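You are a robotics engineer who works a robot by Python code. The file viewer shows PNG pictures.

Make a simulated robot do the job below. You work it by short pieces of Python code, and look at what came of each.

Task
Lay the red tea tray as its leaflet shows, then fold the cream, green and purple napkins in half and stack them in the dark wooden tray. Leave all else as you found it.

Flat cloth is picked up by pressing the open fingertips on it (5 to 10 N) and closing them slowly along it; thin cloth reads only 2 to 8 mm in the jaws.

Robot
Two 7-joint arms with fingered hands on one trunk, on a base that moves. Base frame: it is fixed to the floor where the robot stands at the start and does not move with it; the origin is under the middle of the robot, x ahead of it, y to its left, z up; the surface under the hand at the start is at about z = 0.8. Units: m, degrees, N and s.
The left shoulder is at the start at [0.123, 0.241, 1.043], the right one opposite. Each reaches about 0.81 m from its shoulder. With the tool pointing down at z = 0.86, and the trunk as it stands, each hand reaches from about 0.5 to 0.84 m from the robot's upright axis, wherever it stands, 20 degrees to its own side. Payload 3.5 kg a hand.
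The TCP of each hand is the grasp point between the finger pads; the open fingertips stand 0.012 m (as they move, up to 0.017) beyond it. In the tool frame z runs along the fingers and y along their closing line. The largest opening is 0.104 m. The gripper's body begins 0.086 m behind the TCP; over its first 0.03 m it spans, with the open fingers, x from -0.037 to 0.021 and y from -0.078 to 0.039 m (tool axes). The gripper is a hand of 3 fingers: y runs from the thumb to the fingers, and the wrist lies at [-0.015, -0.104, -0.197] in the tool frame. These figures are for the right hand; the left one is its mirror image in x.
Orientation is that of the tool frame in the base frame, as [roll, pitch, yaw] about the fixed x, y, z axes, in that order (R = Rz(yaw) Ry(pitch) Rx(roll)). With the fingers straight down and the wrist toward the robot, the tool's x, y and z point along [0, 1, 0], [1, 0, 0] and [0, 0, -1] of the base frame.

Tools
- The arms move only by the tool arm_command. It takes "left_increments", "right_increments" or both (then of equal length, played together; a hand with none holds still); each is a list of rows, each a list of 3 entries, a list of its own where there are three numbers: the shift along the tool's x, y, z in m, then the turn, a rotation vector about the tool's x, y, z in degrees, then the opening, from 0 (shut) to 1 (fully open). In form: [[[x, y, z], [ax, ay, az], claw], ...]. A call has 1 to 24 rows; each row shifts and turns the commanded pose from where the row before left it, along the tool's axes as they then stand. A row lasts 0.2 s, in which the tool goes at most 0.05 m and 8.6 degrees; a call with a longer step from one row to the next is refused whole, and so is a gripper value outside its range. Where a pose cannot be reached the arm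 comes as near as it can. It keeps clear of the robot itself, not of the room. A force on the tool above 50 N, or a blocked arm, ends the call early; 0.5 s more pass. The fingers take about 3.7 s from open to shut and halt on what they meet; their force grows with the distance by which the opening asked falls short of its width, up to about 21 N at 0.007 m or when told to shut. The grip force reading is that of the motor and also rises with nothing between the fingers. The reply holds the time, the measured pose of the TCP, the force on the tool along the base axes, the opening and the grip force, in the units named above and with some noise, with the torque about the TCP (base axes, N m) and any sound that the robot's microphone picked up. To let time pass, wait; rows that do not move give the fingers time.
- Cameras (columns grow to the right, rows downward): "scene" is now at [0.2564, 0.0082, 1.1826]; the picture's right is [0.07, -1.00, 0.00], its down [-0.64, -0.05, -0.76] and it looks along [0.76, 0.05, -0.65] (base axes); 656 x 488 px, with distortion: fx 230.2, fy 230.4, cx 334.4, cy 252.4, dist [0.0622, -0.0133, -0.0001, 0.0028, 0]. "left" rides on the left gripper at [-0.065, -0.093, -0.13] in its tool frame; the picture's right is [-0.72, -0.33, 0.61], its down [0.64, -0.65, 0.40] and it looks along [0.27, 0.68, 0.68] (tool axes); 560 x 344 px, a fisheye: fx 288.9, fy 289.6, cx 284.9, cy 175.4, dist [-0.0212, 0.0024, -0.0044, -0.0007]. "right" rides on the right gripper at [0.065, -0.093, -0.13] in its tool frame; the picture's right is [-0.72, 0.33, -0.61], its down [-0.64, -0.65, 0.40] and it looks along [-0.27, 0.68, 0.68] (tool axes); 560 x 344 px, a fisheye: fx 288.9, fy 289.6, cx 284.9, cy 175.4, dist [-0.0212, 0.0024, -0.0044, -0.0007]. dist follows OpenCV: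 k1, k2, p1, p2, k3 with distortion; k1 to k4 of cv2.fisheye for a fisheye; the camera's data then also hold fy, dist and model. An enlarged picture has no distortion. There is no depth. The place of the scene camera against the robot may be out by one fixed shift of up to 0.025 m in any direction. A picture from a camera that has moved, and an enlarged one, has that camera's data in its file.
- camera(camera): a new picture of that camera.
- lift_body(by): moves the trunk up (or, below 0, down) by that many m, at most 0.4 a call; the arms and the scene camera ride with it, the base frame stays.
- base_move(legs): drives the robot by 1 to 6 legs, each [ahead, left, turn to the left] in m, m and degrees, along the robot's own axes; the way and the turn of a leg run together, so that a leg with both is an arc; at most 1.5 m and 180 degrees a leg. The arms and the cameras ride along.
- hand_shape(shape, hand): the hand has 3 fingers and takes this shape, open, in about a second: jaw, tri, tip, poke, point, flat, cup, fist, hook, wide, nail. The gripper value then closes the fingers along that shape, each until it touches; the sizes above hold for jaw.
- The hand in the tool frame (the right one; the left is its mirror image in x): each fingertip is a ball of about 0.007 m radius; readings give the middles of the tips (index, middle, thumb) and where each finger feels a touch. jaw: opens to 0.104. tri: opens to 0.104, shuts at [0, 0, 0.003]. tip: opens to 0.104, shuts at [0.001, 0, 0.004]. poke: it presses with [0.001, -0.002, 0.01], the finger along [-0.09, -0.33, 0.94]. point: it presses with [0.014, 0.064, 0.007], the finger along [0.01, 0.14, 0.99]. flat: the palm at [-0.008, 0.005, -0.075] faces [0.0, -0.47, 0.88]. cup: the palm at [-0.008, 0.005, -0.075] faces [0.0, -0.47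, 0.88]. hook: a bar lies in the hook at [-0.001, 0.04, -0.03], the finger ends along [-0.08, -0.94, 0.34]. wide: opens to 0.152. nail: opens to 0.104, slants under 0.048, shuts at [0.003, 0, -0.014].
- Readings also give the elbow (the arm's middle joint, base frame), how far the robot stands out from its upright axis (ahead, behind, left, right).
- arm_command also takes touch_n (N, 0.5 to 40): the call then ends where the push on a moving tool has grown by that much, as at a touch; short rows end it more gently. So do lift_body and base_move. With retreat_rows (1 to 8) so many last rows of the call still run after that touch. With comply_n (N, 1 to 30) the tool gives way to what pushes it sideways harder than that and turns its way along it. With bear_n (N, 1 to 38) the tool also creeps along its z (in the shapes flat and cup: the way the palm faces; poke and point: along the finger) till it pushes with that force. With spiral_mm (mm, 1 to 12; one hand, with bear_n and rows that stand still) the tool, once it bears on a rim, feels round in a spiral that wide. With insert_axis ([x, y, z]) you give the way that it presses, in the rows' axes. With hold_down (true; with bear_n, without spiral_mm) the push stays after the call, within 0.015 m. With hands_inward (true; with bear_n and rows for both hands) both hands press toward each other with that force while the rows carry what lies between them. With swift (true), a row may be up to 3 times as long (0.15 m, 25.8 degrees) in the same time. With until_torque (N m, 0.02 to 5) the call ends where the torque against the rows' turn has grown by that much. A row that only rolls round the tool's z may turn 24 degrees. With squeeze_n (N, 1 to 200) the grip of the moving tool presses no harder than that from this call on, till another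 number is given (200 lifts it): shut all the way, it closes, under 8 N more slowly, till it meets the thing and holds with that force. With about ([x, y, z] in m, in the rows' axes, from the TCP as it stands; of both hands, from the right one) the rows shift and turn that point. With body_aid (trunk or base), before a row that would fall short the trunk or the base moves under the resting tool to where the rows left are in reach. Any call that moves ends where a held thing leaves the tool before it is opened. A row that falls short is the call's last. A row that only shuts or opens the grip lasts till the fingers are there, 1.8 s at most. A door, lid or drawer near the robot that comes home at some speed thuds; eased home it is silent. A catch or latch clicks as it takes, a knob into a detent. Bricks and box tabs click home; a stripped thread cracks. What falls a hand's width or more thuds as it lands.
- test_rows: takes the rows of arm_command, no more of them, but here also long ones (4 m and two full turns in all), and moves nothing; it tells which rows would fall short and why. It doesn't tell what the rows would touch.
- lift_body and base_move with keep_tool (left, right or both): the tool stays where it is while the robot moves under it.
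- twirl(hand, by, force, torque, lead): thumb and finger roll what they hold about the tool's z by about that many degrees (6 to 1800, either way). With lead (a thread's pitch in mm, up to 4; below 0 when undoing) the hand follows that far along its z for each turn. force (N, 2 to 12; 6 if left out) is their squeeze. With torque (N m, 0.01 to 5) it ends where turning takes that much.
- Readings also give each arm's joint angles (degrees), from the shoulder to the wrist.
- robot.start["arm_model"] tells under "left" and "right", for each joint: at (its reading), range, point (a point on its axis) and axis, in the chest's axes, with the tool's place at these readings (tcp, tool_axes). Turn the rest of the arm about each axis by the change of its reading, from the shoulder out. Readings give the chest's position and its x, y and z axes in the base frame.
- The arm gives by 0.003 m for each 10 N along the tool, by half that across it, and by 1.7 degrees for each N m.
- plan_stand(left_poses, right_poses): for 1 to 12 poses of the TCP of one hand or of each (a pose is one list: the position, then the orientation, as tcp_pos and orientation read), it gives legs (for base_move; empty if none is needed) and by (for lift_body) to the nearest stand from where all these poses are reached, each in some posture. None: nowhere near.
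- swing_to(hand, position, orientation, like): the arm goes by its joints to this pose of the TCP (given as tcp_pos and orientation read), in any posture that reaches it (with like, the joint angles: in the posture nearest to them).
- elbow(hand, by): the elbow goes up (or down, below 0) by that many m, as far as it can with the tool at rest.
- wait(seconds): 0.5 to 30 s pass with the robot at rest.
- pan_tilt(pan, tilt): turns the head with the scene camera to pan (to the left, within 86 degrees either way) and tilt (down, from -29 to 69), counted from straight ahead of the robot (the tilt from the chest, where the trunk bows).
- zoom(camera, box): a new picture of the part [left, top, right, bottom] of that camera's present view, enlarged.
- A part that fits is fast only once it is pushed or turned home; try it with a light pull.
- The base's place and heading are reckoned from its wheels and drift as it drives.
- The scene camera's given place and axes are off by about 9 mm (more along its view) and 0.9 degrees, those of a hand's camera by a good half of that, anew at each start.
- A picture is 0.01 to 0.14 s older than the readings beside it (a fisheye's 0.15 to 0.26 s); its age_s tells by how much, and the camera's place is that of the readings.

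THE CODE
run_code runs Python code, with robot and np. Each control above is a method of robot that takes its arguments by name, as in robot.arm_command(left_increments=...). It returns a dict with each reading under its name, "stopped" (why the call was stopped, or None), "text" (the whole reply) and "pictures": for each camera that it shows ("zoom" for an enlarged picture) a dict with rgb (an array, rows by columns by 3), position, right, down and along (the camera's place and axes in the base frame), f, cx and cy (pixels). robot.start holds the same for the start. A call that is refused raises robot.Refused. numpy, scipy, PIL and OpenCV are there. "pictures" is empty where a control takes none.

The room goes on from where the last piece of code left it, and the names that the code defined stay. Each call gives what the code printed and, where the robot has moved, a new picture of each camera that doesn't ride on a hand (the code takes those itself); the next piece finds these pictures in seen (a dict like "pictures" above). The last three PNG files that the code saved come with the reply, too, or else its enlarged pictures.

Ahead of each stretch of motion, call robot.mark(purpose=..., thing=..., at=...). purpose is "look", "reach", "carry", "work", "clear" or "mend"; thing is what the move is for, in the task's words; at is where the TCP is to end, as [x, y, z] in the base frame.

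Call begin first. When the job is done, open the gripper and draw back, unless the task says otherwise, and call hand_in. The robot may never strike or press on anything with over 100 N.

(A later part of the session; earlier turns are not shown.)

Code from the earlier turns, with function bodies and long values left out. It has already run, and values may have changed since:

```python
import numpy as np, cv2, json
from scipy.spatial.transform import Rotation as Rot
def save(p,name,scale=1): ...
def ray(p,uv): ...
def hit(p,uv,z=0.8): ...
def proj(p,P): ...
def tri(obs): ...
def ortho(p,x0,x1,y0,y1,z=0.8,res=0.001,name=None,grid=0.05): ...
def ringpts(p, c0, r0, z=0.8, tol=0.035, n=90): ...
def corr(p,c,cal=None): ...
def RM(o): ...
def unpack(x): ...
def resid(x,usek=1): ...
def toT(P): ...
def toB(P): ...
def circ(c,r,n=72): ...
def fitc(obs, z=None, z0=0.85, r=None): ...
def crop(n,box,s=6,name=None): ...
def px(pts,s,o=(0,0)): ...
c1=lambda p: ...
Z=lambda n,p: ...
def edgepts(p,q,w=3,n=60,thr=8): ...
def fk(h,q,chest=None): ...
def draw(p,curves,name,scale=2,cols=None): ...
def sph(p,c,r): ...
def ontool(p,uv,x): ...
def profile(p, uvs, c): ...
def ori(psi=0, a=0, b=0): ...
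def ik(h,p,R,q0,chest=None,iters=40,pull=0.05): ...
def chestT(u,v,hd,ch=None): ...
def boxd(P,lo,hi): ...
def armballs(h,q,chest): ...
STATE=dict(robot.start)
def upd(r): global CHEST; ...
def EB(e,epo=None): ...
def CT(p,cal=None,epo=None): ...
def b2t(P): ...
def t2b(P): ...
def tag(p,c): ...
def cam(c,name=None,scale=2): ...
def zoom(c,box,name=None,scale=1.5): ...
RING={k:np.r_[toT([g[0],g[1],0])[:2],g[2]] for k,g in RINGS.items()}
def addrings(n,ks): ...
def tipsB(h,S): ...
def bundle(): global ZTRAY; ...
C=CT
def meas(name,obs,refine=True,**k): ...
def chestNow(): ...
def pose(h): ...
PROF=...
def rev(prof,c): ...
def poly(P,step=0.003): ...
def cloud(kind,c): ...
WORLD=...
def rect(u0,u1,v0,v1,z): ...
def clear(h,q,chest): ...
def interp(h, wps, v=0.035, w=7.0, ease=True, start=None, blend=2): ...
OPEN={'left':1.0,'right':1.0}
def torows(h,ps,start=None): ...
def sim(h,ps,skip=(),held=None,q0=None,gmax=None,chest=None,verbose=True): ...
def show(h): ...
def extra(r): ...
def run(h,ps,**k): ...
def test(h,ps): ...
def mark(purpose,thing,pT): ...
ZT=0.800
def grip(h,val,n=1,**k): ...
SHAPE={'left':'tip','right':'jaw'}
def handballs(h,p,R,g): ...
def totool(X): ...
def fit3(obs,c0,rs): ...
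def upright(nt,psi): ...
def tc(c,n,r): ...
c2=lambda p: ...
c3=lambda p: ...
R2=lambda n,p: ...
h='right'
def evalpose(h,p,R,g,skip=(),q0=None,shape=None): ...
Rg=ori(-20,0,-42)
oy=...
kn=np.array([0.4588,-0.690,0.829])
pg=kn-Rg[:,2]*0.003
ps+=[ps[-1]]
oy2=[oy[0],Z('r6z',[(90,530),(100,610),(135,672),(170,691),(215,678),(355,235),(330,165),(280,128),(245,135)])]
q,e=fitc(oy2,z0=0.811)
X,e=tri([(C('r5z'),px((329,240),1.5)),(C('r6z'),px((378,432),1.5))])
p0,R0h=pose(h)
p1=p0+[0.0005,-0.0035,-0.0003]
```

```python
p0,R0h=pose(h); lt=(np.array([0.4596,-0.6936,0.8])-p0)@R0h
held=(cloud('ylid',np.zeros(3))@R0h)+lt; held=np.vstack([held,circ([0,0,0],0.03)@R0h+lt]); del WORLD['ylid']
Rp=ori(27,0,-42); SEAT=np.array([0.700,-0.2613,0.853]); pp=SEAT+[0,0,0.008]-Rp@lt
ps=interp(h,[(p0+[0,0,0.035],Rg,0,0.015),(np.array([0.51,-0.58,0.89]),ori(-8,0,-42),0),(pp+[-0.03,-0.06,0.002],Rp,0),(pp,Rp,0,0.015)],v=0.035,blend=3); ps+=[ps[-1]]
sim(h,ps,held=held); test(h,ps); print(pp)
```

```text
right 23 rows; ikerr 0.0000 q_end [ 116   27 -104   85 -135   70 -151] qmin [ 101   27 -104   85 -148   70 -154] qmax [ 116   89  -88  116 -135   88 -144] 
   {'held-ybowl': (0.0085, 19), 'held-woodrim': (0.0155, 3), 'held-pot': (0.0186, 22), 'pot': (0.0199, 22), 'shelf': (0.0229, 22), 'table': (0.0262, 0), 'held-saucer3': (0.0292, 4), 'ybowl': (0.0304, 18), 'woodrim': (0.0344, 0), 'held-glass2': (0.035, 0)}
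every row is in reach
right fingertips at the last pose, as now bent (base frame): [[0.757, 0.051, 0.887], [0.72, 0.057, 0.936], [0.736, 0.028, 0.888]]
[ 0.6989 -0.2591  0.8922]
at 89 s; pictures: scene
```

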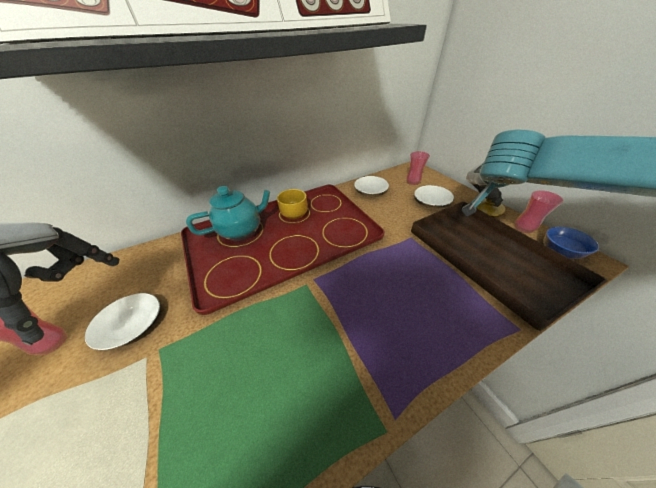

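```python
for psi in (18,22,27): print(psi,evalpose(h,pp-[0,0,0.016],ori(psi,0,-42),0.04),evalpose(h,pp,ori(psi,0,-42),0.02))
Rp=ori(23,0,-42); pp=SEAT+[0,0,0.008]-Rp@lt
ps=interp(h,[(p0+[0,0,0.035],Rg,0,0.015),(np.array([0.51,-0.58,0.89]),ori(-8,0,-42),0),(pp+[-0.03,-0.06,0.002],Rp,0),(pp,Rp,0,0.015)],v=0.035,blend=3); ps+=[ps[-1]]
mark('carry','yellow lid',pp-[0,0,0.015])
r=run(h,ps)
zoom('right',[160,120,360,330],'r8z'); zoom('scene',[235,140,355,240],'s26')
```

```text
18 [ 111   23  -98   79 -139   78 -148] err 0.000 {'ybowl': 0.015, 'pot': 0.016, 'shelf': 0.037} [ 112   23  -97   79 -138   79 -149] err 0.000 {'shelf': 0.021, 'pot': 0.025, 'ybowl': 0.034}
22 [ 111   25  -98   82 -139   76 -150] err 0.000 {'pot': 0.013, 'ybowl': 0.015, 'lid': 0.036} [ 112   25  -97   82 -138   76 -151] err 0.000 {'shelf': 0.022, 'pot': 0.023, 'ybowl': 0.034}
27 [ 111   27  -98   85 -139   72 -153] err 0.000 {'pot': 0.01, 'ybowl': 0.015, 'lid': 0.036} [ 112   28  -97   85 -138   73 -154] err 0.000 {'pot': 0.021, 'shelf': 0.023, 'ybowl': 0.034}
  > right_touch: [[0.0013, 0.0105, 0.0044], -, [0.0007, -0.0101, 0.0033]] | right joints allow a turn about the tool's z of: [90.0, -20.0]
right T [ 0.6997 -0.2592  0.89  ] z [ 0.257 -0.619 -0.742] y [ 0.921  0.389 -0.005] F [0.7, 2.6, -1.7] gap 0.0183 gf 7.9 q [109.7, 25.3, -93.9, 81.9, -139.8, 77.1, -153.5] elb [ 0.38  -0.405  1.056] clr [0.024 0.063 0.298 0.123] stop None
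at 94 s; pictures: scene, r8z.png, s26.png
```

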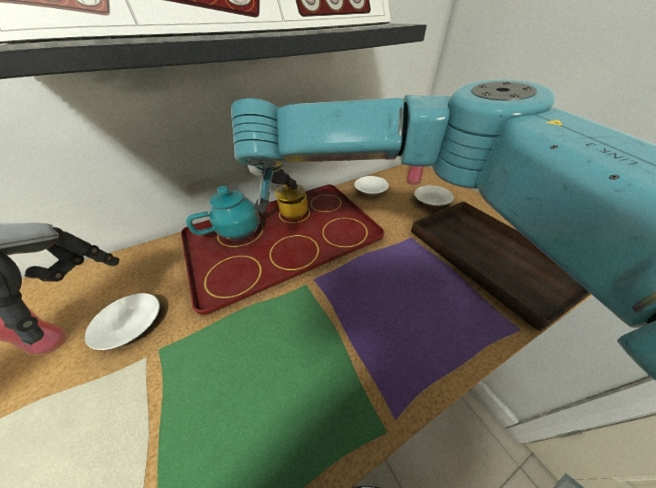

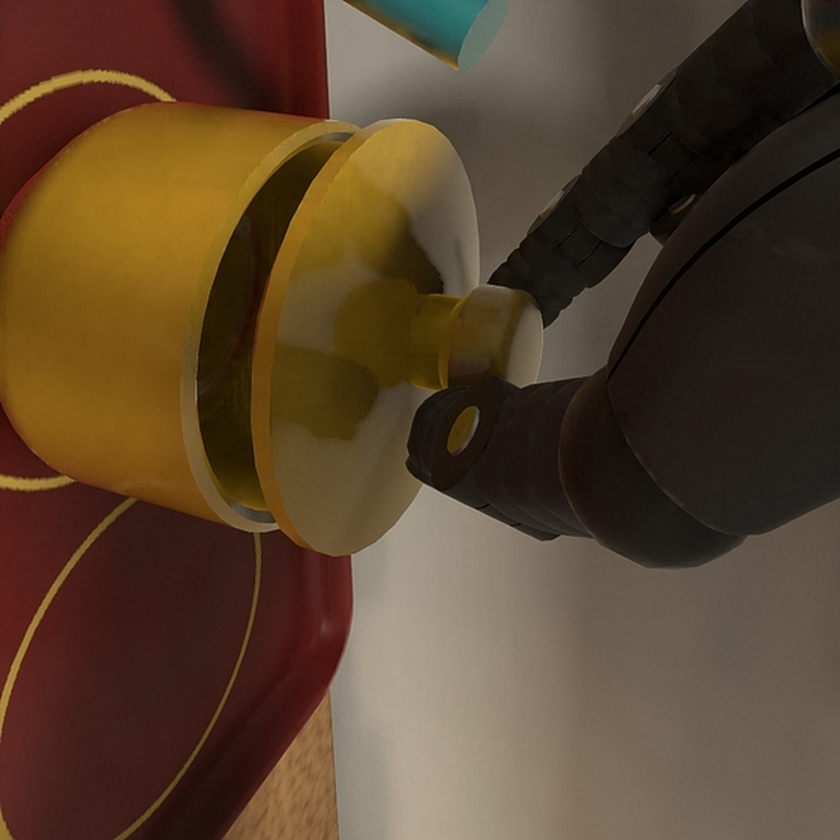

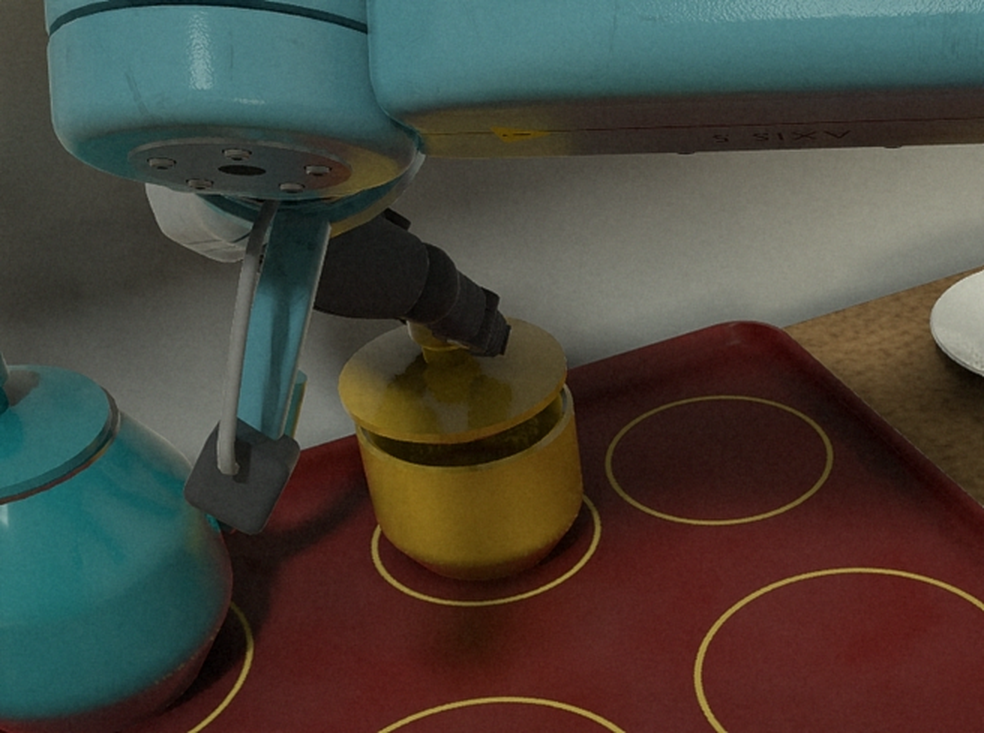

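```python
o1=[Z('r8z',[(272,400),(285,285),(330,190),(375,134),(410,119),(455,152),(478,235),(400,520),(345,555),(300,535),(278,480)]),Z('s26',[(338,383),(375,337),(515,319),(567,362),(530,406),(430,435),(365,420)])]
o2=[Z('r8z',[(181,410),(195,310),(235,200),(290,136),(335,119),(200,490),(245,531)]),Z('s26',[(357,442),(390,463),(450,470),(520,457),(565,425),(574,398)])]
a,e=fitc(o1,z0=0.868);b,e2=fitc(o2,z0=0.853);print(a,e,b,e2)
print(fit3([(*o,0) for o in o1],a[:3],[(0.0368,0)]))
for i in (0,1): print(fitc(o1[i:i+1],r=0.0368,z0=0.868)[0],fitc(o2[i:i+1],r=0.036,z0=0.853)[0], fitc(o1[i:i+1],z=a[2])[0],fitc(o2[i:i+1],z=b[2])[0])
```

```text
[ 0.6982 -0.2588  0.8706  0.0363] 0.0007817274867167133 [ 0.702  -0.2616  0.8538  0.037 ] 0.0003747017363497749
(array([ 0.6995, -0.2594,  0.87  ]), array([0.0131, 0.0167, 0.9998]), np.float64(0.0006137787547456147))
[ 0.7006 -0.2602  0.8694  0.0368] [ 0.6991 -0.26    0.8556  0.036 ] [ 0.6985 -0.2589  0.8706  0.0362] [ 0.7018 -0.2617  0.8538  0.0367]
[ 0.6998 -0.2594  0.8693  0.0368] [ 0.683  -0.2555  0.8662  0.036 ] [ 0.6977 -0.2587  0.8706  0.0366] [ 0.7025 -0.2614  0.8538  0.0375]
at 94 s; pictures: none, as the robot has not moved
```

```python
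p0,R0h=pose(h)
r=run(h,interp(h,[(p0+[0.001,-0.0015,-0.003],None,0),(p0+[0.001,-0.0015,-0.018],None,0)],v=0.003,blend=1),touch_n=3); print(pose(h)[0]-p0)
zoom('right',[160,120,360,330],'r9z'); zoom('scene',[235,150,355,240],'s27')
```

```text
> right_touch: [[-0.0004, 0.0108, 0.0047], -, [0.0015, -0.0096, 0.0029]] | right joints allow a turn about the tool's z of: [90.0, -20.0] | stopped in row 7 (right hand): the force on the tool changed by as much as was asked; the commanded pose now lies on the row's line, as far along as the tool got
right T [ 0.7004 -0.2607  0.8776] z [ 0.258 -0.619 -0.742] y [ 0.921  0.388 -0.004] F [1.0, 2.8, 0.1] gap 0.0185 gf 8.5 q [108.6, 25.4, -94.6, 81.8, -140.9, 76.1, -152.6] elb [ 0.38  -0.405  1.05 ] clr [0.036 0.062 0.297 0.111] stop stopped in row 7 (right hand): the force on the tool changed by as much as was asked; the commanded pose now lies on the row's line, as far along as the tool got
[ 0.0008 -0.0015 -0.0124]
at 96 s; pictures: scene, r9z.png, s27.png
```

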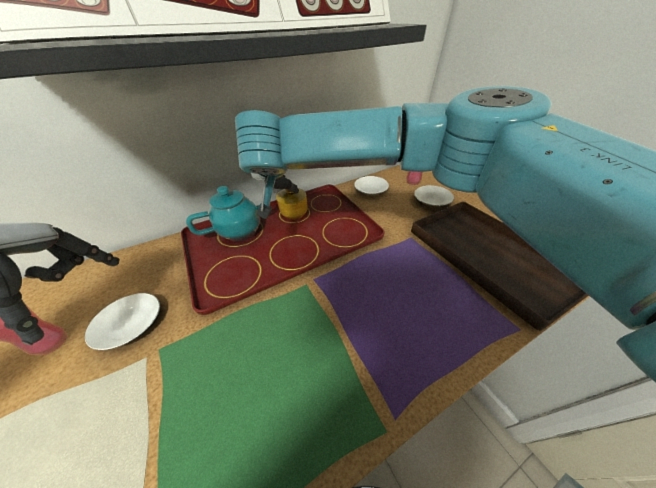

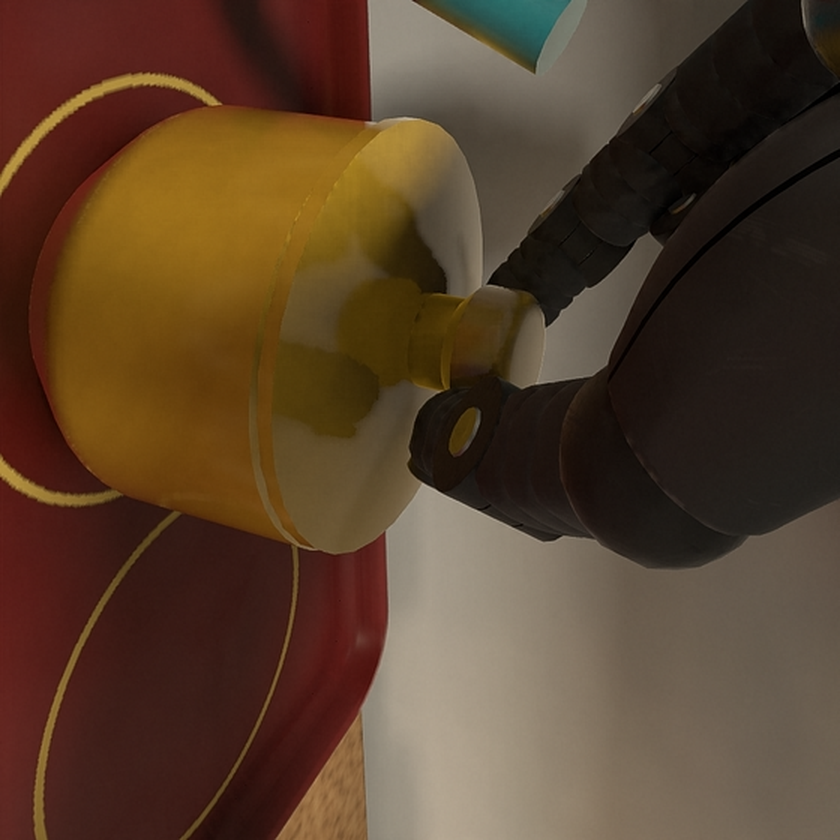

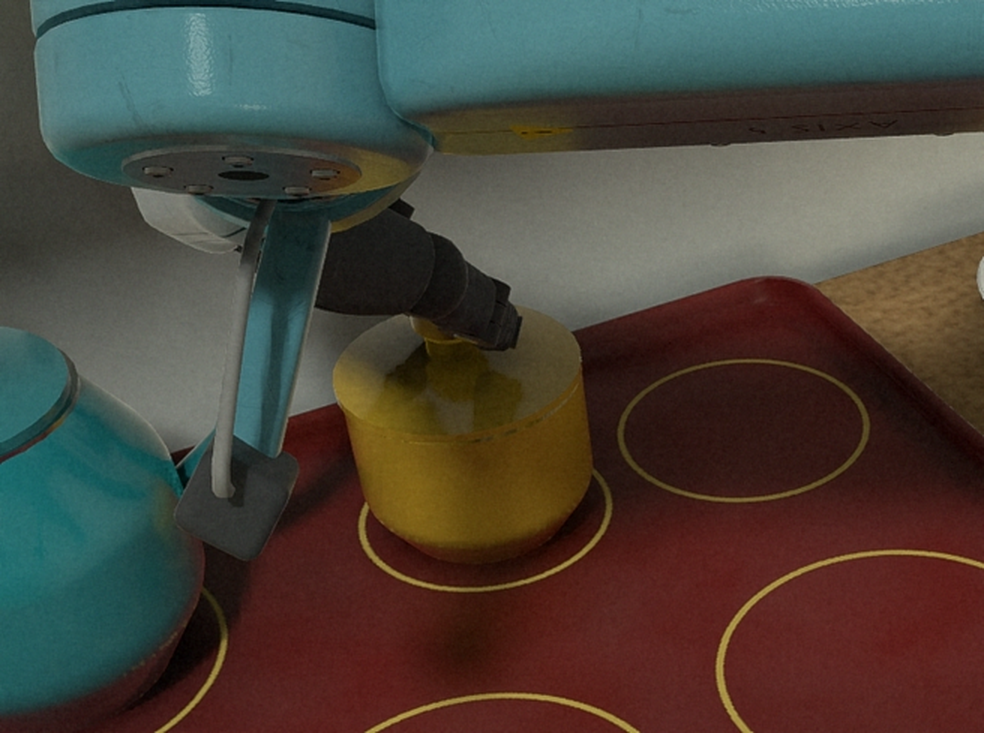

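```python
WORLD['ylid']=('ylid',[0.7005,-0.2615,0.847]); WORLD['glass2']=('glass',[0.369,-0.697,ZT]); WORLD['bbowl']=('bbowl',[0.289,-0.688,ZT])
for psi in (-25,-32,-40,-48,-56):
    for b in (0,-10): print(psi,b,evalpose(h,[0.289,-0.688,0.824],ori(psi,0,b),0.088,skip=('bbowl',),shape='jaw'))
for psi in (10,-10,-25,-40): print('place',psi,evalpose(h,[0.6997,-0.354,0.828],ori(psi,0,0),0.088,shape='jaw'),evalpose(h,[0.6997,-0.354,0.85],ori(psi,0,0),0.088,shape='jaw'))
p0,R0h=pose(h)
ps=interp(h,[(p0-R0h[:,2]*0.026,None,0.38,0.013),(np.array([0.62,-0.27,0.90]),ori(15,0,-38),0.5),(np.array([0.45,-0.50,0.92]),ori(-15,0,-15),1.0)],v=0.04,blend=2); sim(h,ps)
```

```text
-25 0 [  97  129  -91  113  -96   44 -167] err 0.000 {'glass2': 0.005, 'tab': 0.013, 'woodrim': 0.022}
-25 -10 [  97  128  -91  120 -113   48 -155] err 0.000 {'glass2': 0.003, 'tab': 0.013, 'woodrim': 0.022}
-32 0 [  97  129  -91  116 -104   45 -153] err 0.000 {'glass2': 0.006, 'tab': 0.013, 'woodrim': 0.017}
-32 -10 [  98  127  -91  121 -119   53 -145] err 0.000 {'glass2': 0.001, 'tab': 0.013, 'woodrim': 0.016}
-40 0 [  98  128  -91  118 -112   50 -139] err 0.000 {'glass2': 0.008, 'woodrim': 0.011, 'tab': 0.013}
-40 -10 [  99  125  -91  123 -124   60 -134] err 0.000 {'glass2': 0.002, 'woodrim': 0.011, 'tab': 0.013}
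-48 0 [  99  127  -91  120 -119   55 -127] err 0.000 {'woodrim': 0.006, 'glass2': 0.012, 'rw': 0.013}
-48 -10 [ 100  123  -91  123 -127   67 -125] err 0.000 {'glass2': 0.004, 'woodrim': 0.006, 'tab': 0.013}
-56 0 [  99  126  -91  122 -123   61 -117] err 0.000 {'woodrim': 0.001, 'rw': 0.01, 'tab': 0.013}
-56 -10 [  99  120  -91  123 -129   73 -116] err 0.000 {'woodrim': 0.002, 'glass2': 0.006, 'rw': 0.011}
place 10 [ 101   42  -83   69 -107   56 -161] err 0.000 {'shelf': -0.006, 'redrim': 0.008, 'tab': 0.017} [ 103   42  -82   69 -106   59 -161] err 0.000 {'shelf': -0.015, 'bw': 0.026, 'redrim': 0.028}
place -10 [ 100   40  -83   73 -122   65 -132] err 0.000 {'shelf': -0.002, 'redrim': 0.009, 'tab': 0.017} [ 103   40  -82   73 -121   67 -133] err 0.000 {'shelf': -0.01, 'redrim': 0.028, 'bw': 0.03}
place -25 [ 101   37  -83   72 -128   74 -116] err 0.000 {'shelf': -0.008, 'redrim': 0.01, 'tab': 0.017} [ 103   37  -83   72 -127   76 -117] err 0.000 {'shelf': -0.018, 'redrim': 0.029, 'bw': 0.032}
place -40 [ 101   32  -84   67 -132   82 -103] err 0.000 {'shelf': -0.016, 'redrim': 0.006, 'tab': 0.017} [ 104   32  -83   67 -130   84 -104] err 0.000 {'shelf': -0.037, 'redrim': 0.026, 'ylid': 0.027}
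right 13 rows; ikerr 0.0000 q_end [ 124   87  -92  128 -118   90 -131] qmin [ 110   24  -99   82 -140   76 -152] qmax [ 124   87  -92  128 -118   92 -127] 
   {'ylid': (-0.0023, 0), 'pot': (0.0143, 0), 'shelf': (0.0211, 2), 'ybowl': (0.026, 0), 'lid': (0.0385, 0)}
at 96 s; pictures: none, as the robot has not moved
```

```python
def armballs(h,q,chest):
    pts,axs,t,R=fk(h,q,chest); sx=1 if h=='right' else -1
    B=[(x,0.055) for x in np.linspace(pts[2],pts[3],5)]+[(x,0.048) for x in np.linspace(pts[3],pts[5],8)]+[(pts[5],0.052),(pts[6],0.04),(pts[5]+sx*0.09*axs[6],0.04)]
    B+=[(t+R@np.array([sx*x,y,z]),r) for x,y,z,r in [(0.068,-0.098,-0.14,0.025),(-0.003,0.02,-0.1,0.032),(-0.003,-0.02,-0.11,0.035)]]
    return np.array([b[0] for b in B]),np.array([b[1] for b in B])
for psi in (10,-10,-25,-40): print('place',psi,evalpose(h,[0.6997,-0.354,0.828],ori(psi,0,0),0.088,shape='jaw'),evalpose(h,[0.6997,-0.354,0.85],ori(psi,0,0),0.088,shape='jaw'))
print(evalpose(h,[0.289,-0.688,0.824],ori(-42,0,0),0.088,skip=('bbowl',),shape='jaw'))
p0,R0h=pose(h)
pre=np.array([0.289,-0.688,0.875]); Rg=ori(-42,0,0)
mark('clear','yellow lid',[0.45,-0.50,0.92])
r=grip(h,0.38)
ps=interp(h,[(p0-R0h[:,2]*0.028,None,0.38,0.013),(np.array([0.62,-0.27,0.905]),ori(15,0,-38),0.5),(np.array([0.42,-0.54,0.925]),ori(-20,0,-12),1.0)],v=0.04,blend=2); sim(h,ps)
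r=run(h,ps)
mark('reach','blue bowl',[0.289,-0.688,0.824])
r=upd(robot.hand_shape(shape='jaw',hand=h)); SHAPE[h]='jaw'; OPEN[h]=1
zoom('scene',[245,165,365,255],'s28')
ps=interp(h,[(np.array([0.285,-0.66,0.915]),Rg,0.87),(pre,Rg,0.85,0.02)],v=0.035,blend=2); ps+=[ps[-1]]; sim(h,ps); test(h,ps)
```

```text
place 10 [ 101   42  -83   69 -107   56 -161] err 0.000 {'redrim': 0.008, 'tab': 0.017, 'bw': 0.026} [ 103   42  -82   69 -106   59 -161] err 0.000 {'shelf': 0.022, 'bw': 0.026, 'redrim': 0.028}
place -10 [ 100   40  -83   73 -122   65 -132] err 0.000 {'redrim': 0.009, 'tab': 0.017, 'bw': 0.03} [ 103   40  -82   73 -121   67 -133] err 0.000 {'shelf': 0.022, 'redrim': 0.028, 'bw': 0.03}
place -25 [ 101   37  -83   72 -128   74 -116] err 0.000 {'redrim': 0.01, 'tab': 0.017, 'bw': 0.032} [ 103   37  -83   72 -127   76 -117] err 0.000 {'shelf': 0.022, 'redrim': 0.029, 'bw': 0.032}
place -40 [ 101   32  -84   67 -132   82 -103] err 0.000 {'redrim': 0.006, 'tab': 0.017, 'ylid': 0.025} [ 104   32  -83   67 -130   84 -104] err 0.000 {'shelf': 0.022, 'redrim': 0.026, 'ylid': 0.027}
[  98  128  -91  119 -114   51 -136] err 0.000 {'glass2': 0.009, 'woodrim': 0.009, 'tab': 0.013}
  > left_mean force: [-0.39, -0.7, -0.39] | right_mean force: [0.86, 2.98, -0.5] | right joints allow a turn about the tool's z of: [90.0, -20.0]
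right T [ 0.7004 -0.2607  0.8773] z [ 0.258 -0.619 -0.742] y [ 0.921  0.388 -0.004] F [0.8, 3.2, -1.0] gap 0.0396 gf 0.0 q [108.6, 25.4, -94.6, 81.8, -140.9, 76.1, -152.6] elb [ 0.38  -0.405  1.05 ] clr [0.036 0.062 0.297 0.111] stop None
  tips [[0.0002, 0.0259, 0.0039], [-0.0079, -0.0041, -0.0477], [-0.0005, -0.0272, 0.0025]]
right 14 rows; ikerr 0.0000 q_end [ 124   96  -89  128 -116   90 -135] qmin [ 110   24  -98   82 -140   76 -152] qmax [ 125   96  -89  129 -116   92 -127] 
   {'ylid': (0.0083, 0), 'pot': (0.0156, 0), 'shelf': (0.0195, 2), 'ybowl': (0.0211, 0), 'lid': (0.0383, 0)}
  > right joints allow a turn about the tool's z of: [40.0, -30.0]
right T [ 0.4203 -0.5407  0.9249] z [-0.069 -0.196 -0.978] y [ 0.94  -0.341  0.002] F [0.4, 1.3, -0.9] gap 0.1014 gf 0.1 q [111.9, 96.1, -77.7, 128.2, -115.1, 88.3, -134.6] elb [ 0.091 -0.605  1.048] clr [0.136 0.311 0.097 0.187] stop None
right 10 rows; ikerr 0.0000 q_end [ 107  128  -84  119 -109   65 -143] qmin [ 107   99  -85  119 -115   65 -143] qmax [ 111  128  -77  130 -107   87 -135] 
   {'glass2': (0.009, 7), 'rightwall': (0.0161, 9), 'bbowl': (0.0362, 8)}
every row is in reach
right fingertips at the last pose, as now bent (base frame): [[0.596, -0.527, 0.871], [0.589, -0.543, 0.87], [0.482, -0.496, 0.873]]
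at 102 s; pictures: scene, s28.png
```

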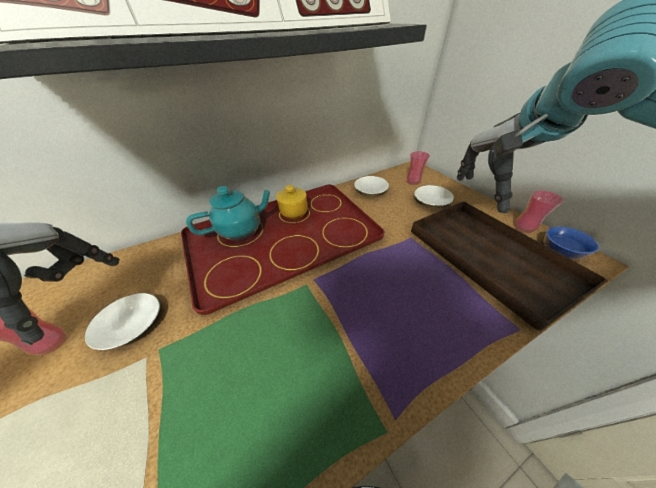

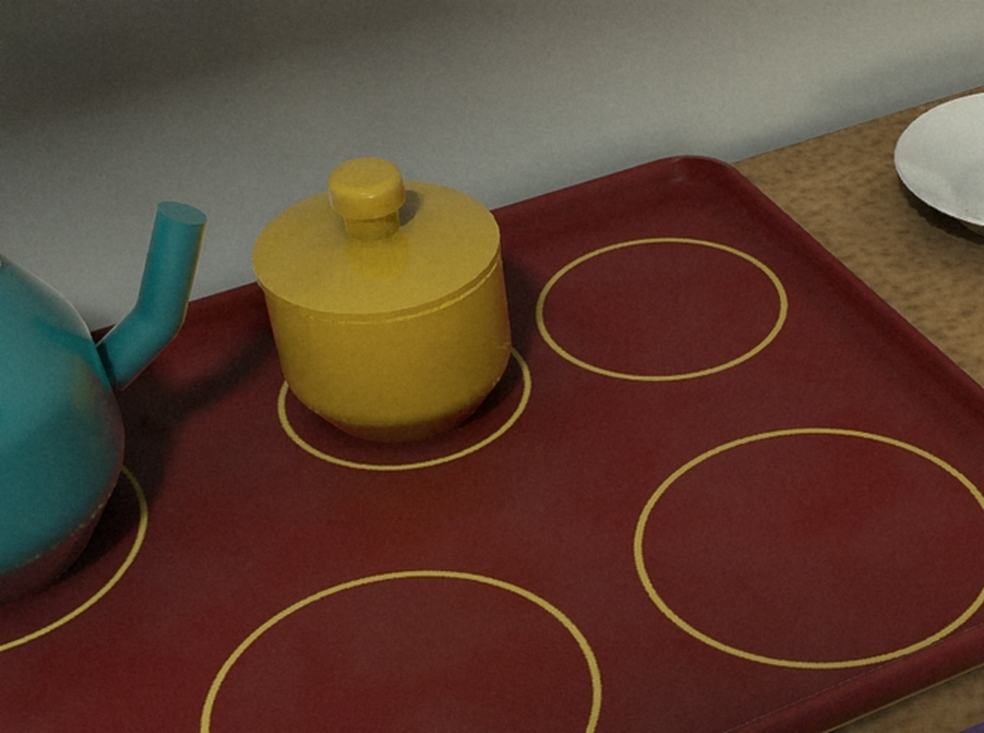

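```python
pre=np.array([0.287,-0.683,0.905])
ps=interp(h,[(np.array([0.30,-0.655,0.92]),Rg,0.87),(pre,Rg,0.85,0.02)],v=0.035,blend=2); ps+=[ps[-1]]; sim(h,ps)
r=run(h,ps); print(STATE['right_fingertips'])
cam('right','r10',2); zoom('right',[130,130,360,344],'r10z'); zoom('scene',[490,130,640,275],'s29')
```

```text
right 9 rows; ikerr 0.0000 q_end [ 108  128  -79  119 -106   71 -145] qmin [ 108   99  -79  119 -115   71 -145] qmax [ 111  128  -76  129 -106   87 -134] 
   {'glass2': (0.0196, 7), 'rightwall': (0.0211, 8)}
  > right joints allow a turn about the tool's z of: [340.0, -10.0]
right T [ 0.2873 -0.6829  0.9043] z [ 0.001  0.004 -1.   ] y [ 0.745 -0.667 -0.002] F [-0.1, -0.1, 0.2] gap 0.0887 gf 0.0 q [118.3, 126.6, -82.7, 119.0, -108.2, 76.8, -146.6] elb [-0.059 -0.561  1.015] clr [0.308 0.456 0.026 0.16 ] stop None
[[0.0069, 0.0516, 0.0038], [-0.0111, 0.051, 0.0043], [-0.0001, -0.0523, 0.0028]]
at 104 s; pictures: scene, r10.png, r10z.png, s29.png
```

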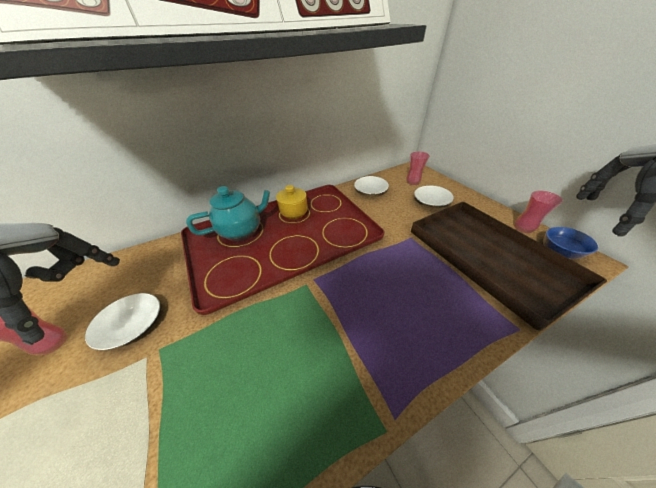

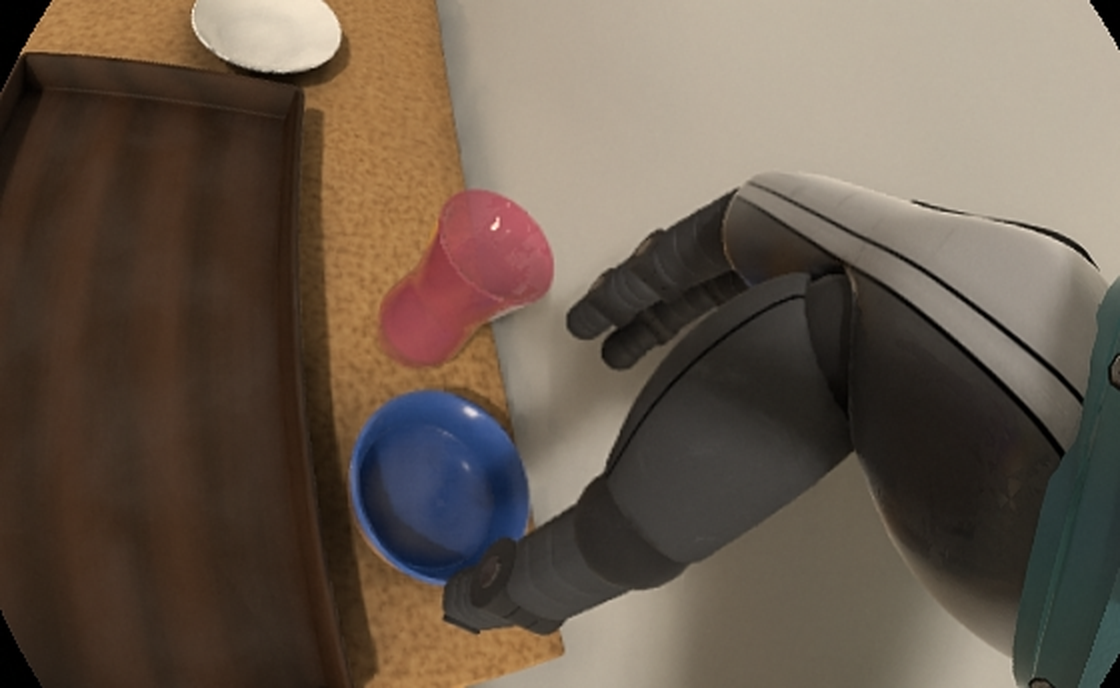

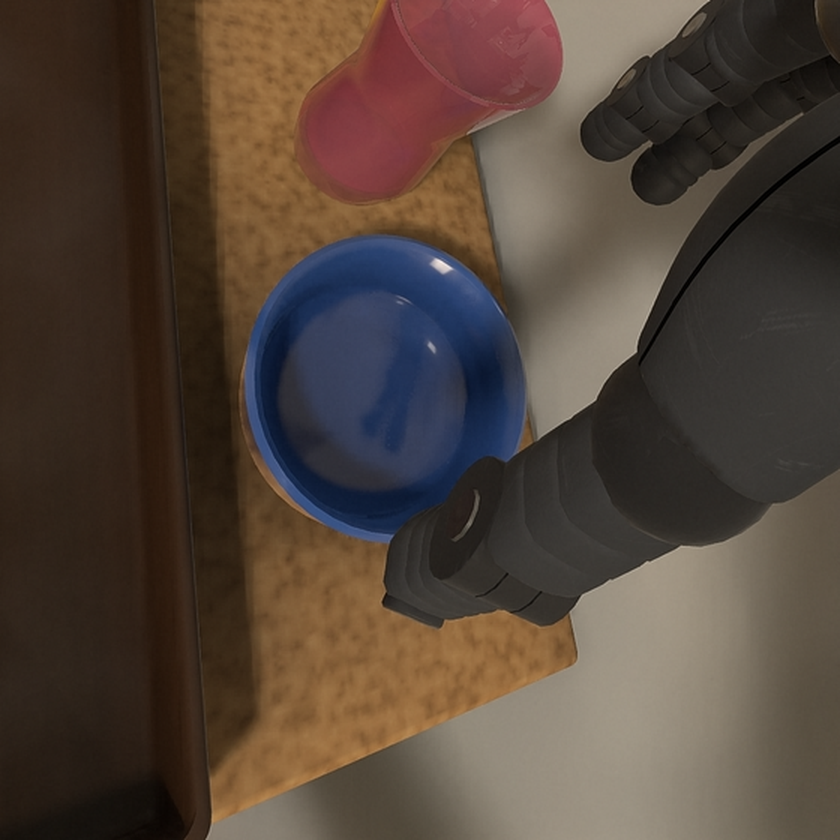

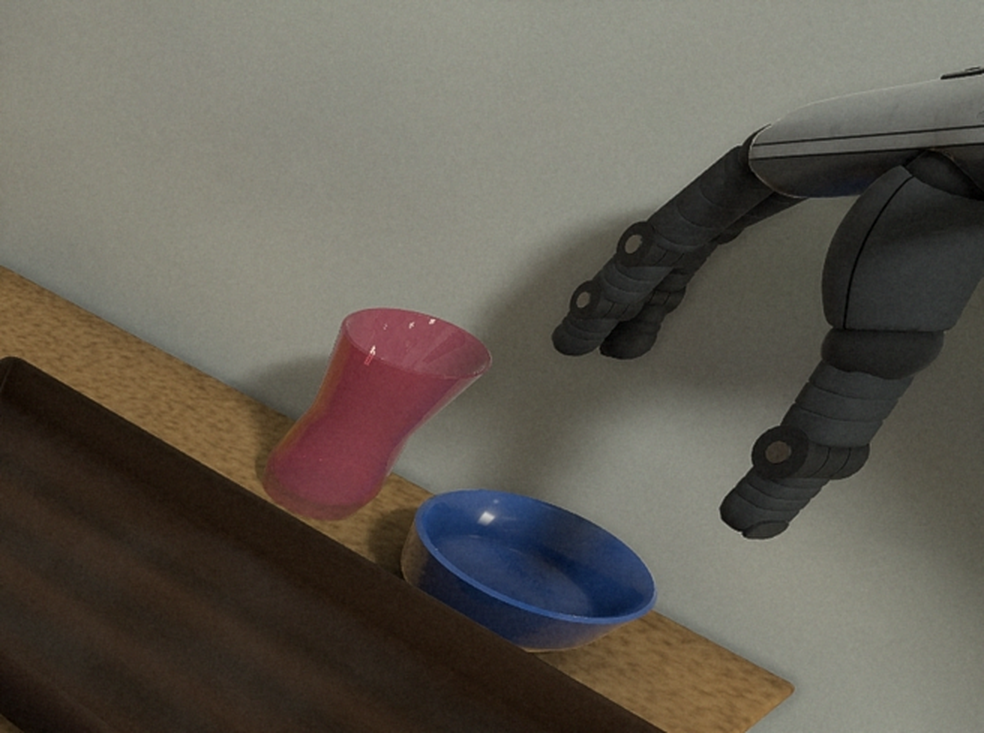

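```python
ob=[Z('r10z',[(245,380),(275,290),(330,243),(385,235),(460,265),(510,325),(526,400),(280,475),(340,530),(385,543)]),Z('s29',[(414,520),(470,489),(655,592),(590,623),(500,598),(580,518)])]
meas('bbowl',ob,refine=False); print([fitc([o],z=0.830)[0] for o in ob])
og=[R2('r10',[(439,225),(475,189),(553,265),(515,306),(530,212),(465,278)]),Z('s29',[(341,326),(380,308),(492,358),(455,379),(380,362),(445,322)])]
meas('glass2',og,refine=False); print([fitc([o],z=0.880)[0] for o in og])
print('wood outer edge',hit(C('r10z'),px([(155,0),(180,360),(208,760)],1.5),0.823),'table edge',hit(C('r10z'),px([(472,140),(577,660),(215,820)],1.5),0.8))
print('wood corners',hit(C('r10'),px([(22,54),(302,89)],2),0.823), hit(C('r10'),px([(41,90),(285,116)],2),0.805))
```

```text
bbowl      [ 0.2904 -0.6866  0.83  ] r 0.0390 e 0.0006 | manual [ 0.2904 -0.6866  0.83    0.039 ]
[array([ 0.2908, -0.6865,  0.83  ,  0.0391]), array([ 0.2898, -0.6866,  0.83  ,  0.0388])]
glass2     [ 0.3709 -0.6995  0.8782] r 0.0261 e 0.0012 | manual [ 0.3709 -0.6995  0.8782  0.0261]
[array([ 0.371 , -0.6987,  0.88  ,  0.0261]), array([ 0.3687, -0.6958,  0.88  ,  0.026 ])]
wood outer edge [[ 0.3999 -0.6365  0.823 ]
 [ 0.3023 -0.6359  0.823 ]
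 [ 0.2223 -0.6355  0.823 ]] table edge [[ 0.3777 -0.7464  0.8   ]
 [ 0.2068 -0.7449  0.8   ]
 [ 0.207  -0.6424  0.8   ]]
wood corners [[ 0.4965 -0.4705  0.823 ]
 [ 0.4969 -0.6344  0.823 ]] [[ 0.4899 -0.4861  0.805 ]
 [ 0.493  -0.6306  0.805 ]]
at 104 s; pictures: none, as the robot has not moved
```

```python
WORLD['glass2']=('glass',[0.371,-0.699,ZT]); WORLD['bbowl']=('bbowl',[0.2906,-0.6866,ZT]); PROF['glass']=[(0.017,0),(0.021,0.015),(0.018,0.042),(0.026,0.080)]
Rg=ori(-42,0,0); pg=np.array([0.2906,-0.6866,0.826])
ps=interp(h,[(pg+[-0.001,0.001,0.04],Rg,0.87),(pg,Rg,0.87,0.012)],v=0.02); sim(h,ps)
r=run(h,ps[:3])
r=run(h,interp(h,[(pg,Rg,0.87)],v=0.005,blend=1),touch_n=4)
if not r['stopped']:
    r=grip(h,0,n=2,squeeze_n=9)
cam('right','r11',2); zoom('scene',[500,160,640,275],'s30')
```

```text
right 7 rows; ikerr 0.0000 q_end [ 110  128  -95  119 -116   59 -140] qmin [ 110  127  -95  119 -116   59 -146] qmax [ 117  128  -84  119 -109   75 -140] 
   {'bbowl': (0.0039, 6), 'woodrim': (0.0071, 6), 'glass2': (0.0073, 4), 'table': (0.0155, 6), 'rightwall': (0.0169, 6)}
  > right joints allow a turn about the tool's z of: [360.0, -20.0]
right T [ 0.2894 -0.685   0.8634] z [ 0.001  0.004 -1.   ] y [ 0.745 -0.667 -0.002] F [-0.3, 0.0, -0.1] gap 0.0902 gf 0.1 q [118.5, 128.2, -90.5, 119.5, -112.2, 70.1, -145.3] elb [-0.064 -0.558  1.008] clr [0.318 0.454 0.024 0.131] stop None
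  > right joints allow a turn about the tool's z of: [100.0, -20.0]
right T [ 0.2911 -0.687   0.8261] z [-0.004 -0.004 -1.   ] y [ 0.74  -0.672 -0.   ] F [-0.2, 0.2, 0.2] gap 0.0902 gf 0.1 q [119.3, 128.5, -98.7, 119.2, -118.0, 64.5, -142.7] elb [-0.066 -0.556  1.003] clr [0.33  0.451 0.023 0.095] stop None
  > left_mean force: [-0.48, 0.46, -0.26] | right_mean force: [-0.36, 0.09, 0.19] | right_touch: [[0.0074, 0.035, 0.0009], [-0.0094, 0.0339, 0.0031], [0.0003, -0.0393, -0.0065]] | right joints allow a turn about the tool's z of: [100.0, -20.0]
right T [ 0.291  -0.6872  0.8261] z [-0.004 -0.004 -1.   ] y [ 0.74  -0.672 -0.   ] F [-0.3, 0.2, -0.1] gap 0.0689 gf 9.1 q [119.3, 128.5, -98.7, 119.2, -118.0, 64.5, -142.7] elb [-0.066 -0.556  1.003] clr [0.33  0.451 0.023 0.095] stop None
  tips [[0.0056, 0.0393, 0.0045], [-0.0106, 0.039, 0.0035], [0.0001, -0.0433, 0.0028]]
at 109 s; pictures: scene, r11.png, s30.png
```

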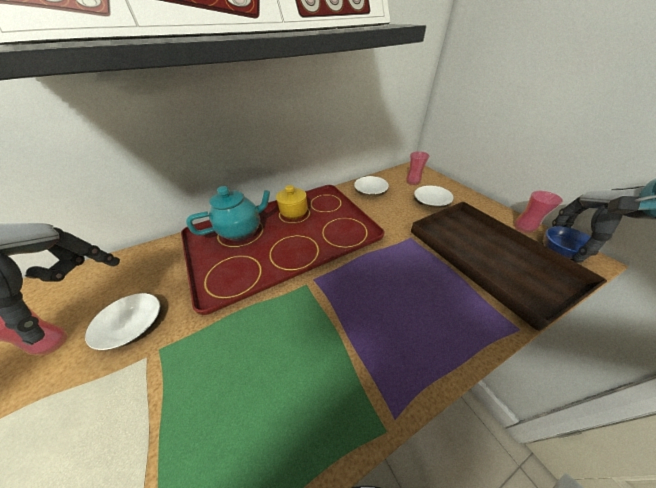

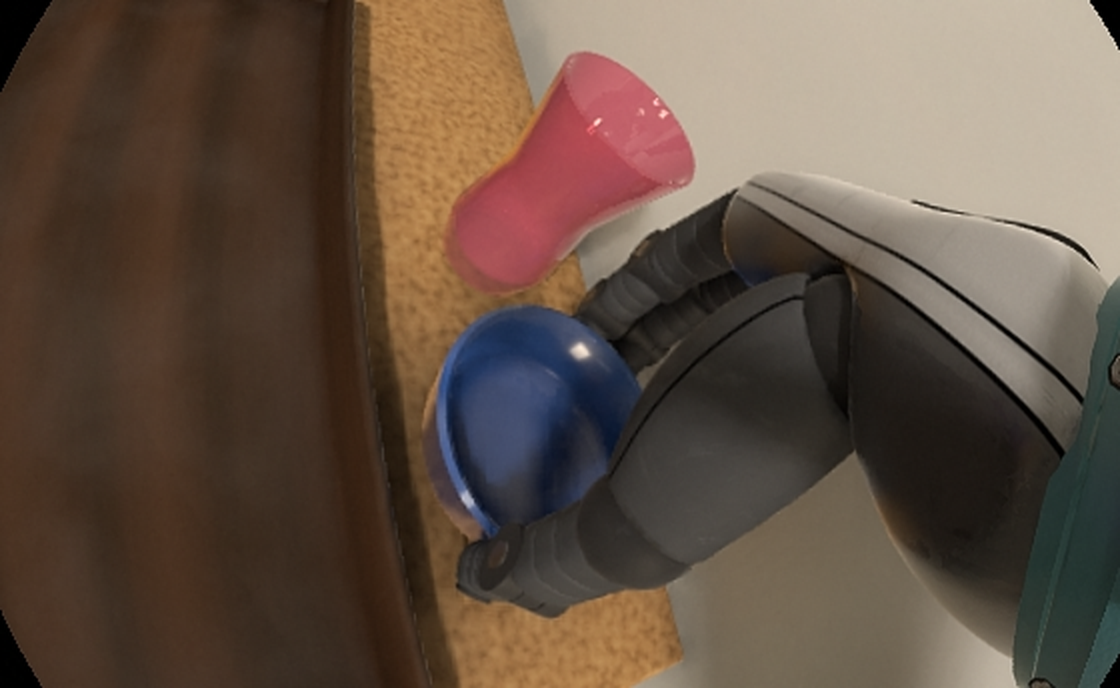

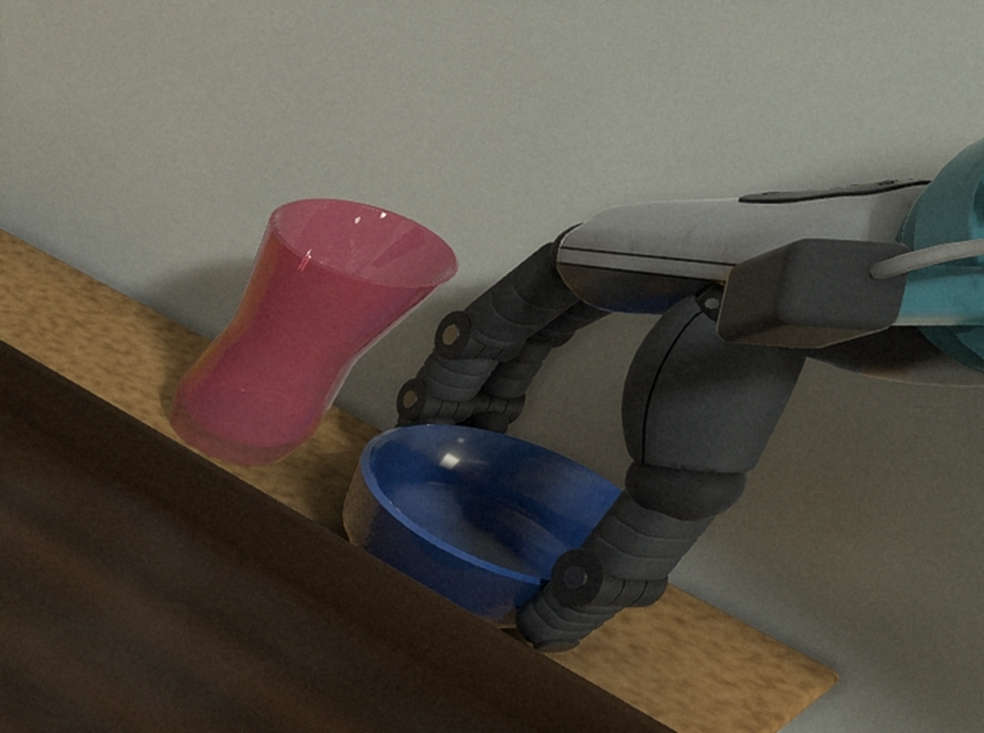

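```python
ob=[(*R2('r11',[(438,400),(455,345),(500,310),(530,305),(580,322),(620,355),(640,385),(447,470),(470,510),(492,535)]),0),(*Z('s30',[(360,465),(385,432),(425,424),(500,434),(570,463),(618,492),(390,518),(460,562),(540,585)]),0)]
c,n,e=fit3(ob,[0.29,-0.687,0.83],[(0.039,0)]); p0,R0h=pose(h); ct=(c-p0)@R0h; nt=n@R0h; print(c,n,np.degrees(np.arccos(n[2])),e,ct,nt)
def upright(nt,psi,b=0):
    R=ori(psi,0,b); n=R@nt; ax=np.cross(n,[0,0,1]); R=Rot.from_rotvec(ax/max(np.linalg.norm(ax),1e-9)*np.arccos(min(n[2],1))).as_matrix()@R
    y=R[:,1]; return Rot.from_euler('z',psi-np.degrees(np.arctan2(y[1],y[0])),degrees=True).as_matrix()@R
Rp=upright(nt,-20); pp=np.r_[RING['C'][:2],0.804+0.030]-Rp@ct
held=cloud('bbowl',np.array([0,0,-0.030]))@Rp+ct
ps=interp(h,[(p0+[-0.002,0.002,0.04],None,0,0.015),(np.array([0.31,-0.60,0.875]),upright(nt,-35),0),(pp+[-0.05,-0.03,0.03],Rp,0),(pp+[0,0,0.01],Rp,0,0.015)],v=0.035,blend=3); ps+=[ps[-1]]
sim(h,ps,skip=('bbowl',),held=held); test(h,ps); print(pp)
```

```text
[ 0.2925 -0.6882  0.8293] [-0.0081  0.0056  1.    ] 0.5631877673255584 0.0008778500750245645 [ 0.0002  0.0017 -0.0032] [-0.0065 -0.0098 -0.9999]
right 24 rows; ikerr 0.0000 q_end [ 106   38  -89   72 -122   70 -120] qmin [ 105   38  -97   72 -123   64 -143] qmax [ 118  128  -84  134 -112   79 -113] 
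   {'held-redrim': (0.0124, 19), 'glass2': (0.0139, 0), 'held-woodrim': (0.0143, 0), 'shelf': (0.0162, 18), 'held-ybowl': (0.0177, 22), 'held-glass2': (0.0191, 3), 'held-ylid': (0.0192, 23), 'table': (0.0205, 0), 'rightwall': (0.0228, 0), 'redrim': (0.0323, 19), 'woodrim': (0.0337, 12), 'backwall': (0.0391, 23)}
every row is in reach
right fingertips at the last pose, as now bent (base frame): [[0.82, -0.038, 0.838], [0.821, -0.055, 0.838], [0.739, -0.049, 0.839]]
[ 0.698  -0.3539  0.8308]
at 109 s; pictures: scene
```

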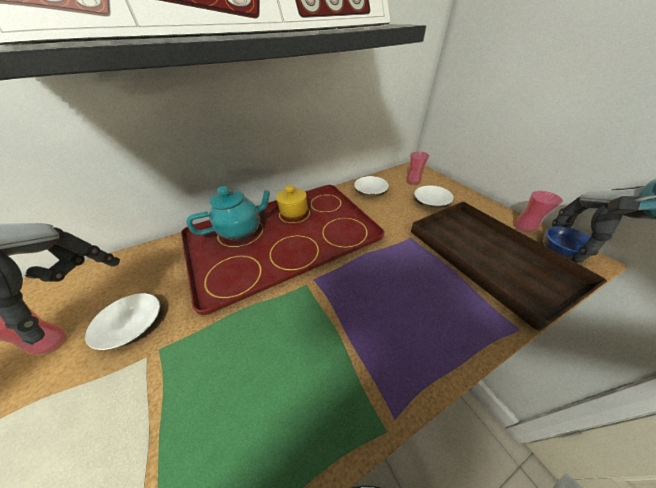

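```python
ps=interp(h,[(p0+[-0.002,0.002,0.04],None,0,0.018),(np.array([0.31,-0.60,0.875]),upright(nt,-35),0),(np.array([0.55,-0.37,0.866]),Rp,0),(pp+[-0.04,0,0.014],Rp,0),(pp+[0,0,0.01],Rp,0,0.015)],v=0.04,blend=3); ps+=[ps[-1]]
sim(h,ps,skip=('bbowl',),held=held)
mark('carry','blue bowl',pp)
r=run(h,ps)
cam('right','r12',2); zoom('scene',[265,150,385,250],'s31')
```

```text
right 22 rows; ikerr 0.0000 q_end [ 106   38  -90   72 -122   70 -120] qmin [ 105   38  -97   72 -124   64 -143] qmax [ 118  128  -84  136 -112   84 -106] 
   {'glass2': (0.0141, 0), 'held-woodrim': (0.0145, 0), 'held-redrim': (0.0161, 20), 'held-ybowl': (0.0177, 20), 'held-ylid': (0.019, 19), 'held-glass2': (0.0194, 2), 'table': (0.0213, 0), 'rightwall': (0.0229, 0), 'shelf': (0.0267, 17), 'redrim': (0.0346, 20), 'woodrim': (0.0364, 3), 'backwall': (0.0391, 21)}
  > right_touch: [[0.0064, 0.0345, 0.0009], [-0.0104, 0.0328, 0.0032], [-0.0002, -0.0394, -0.0054]] | right joints allow a turn about the tool's z of: [60.0, -30.0]
right T [ 0.6979 -0.3546  0.8422] z [-0.011  0.    -1.   ] y [ 0.941 -0.339 -0.01 ] F [-0.4, -0.2, -1.1] gap 0.0669 gf 9.0 q [108.4, 38.2, -93.4, 72.2, -119.2, 68.1, -119.5] elb [ 0.349 -0.466  1.049] clr [0.028 0.039 0.237 0.11 ] stop None
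at 114 s; pictures: scene, r12.png, s31.png
```

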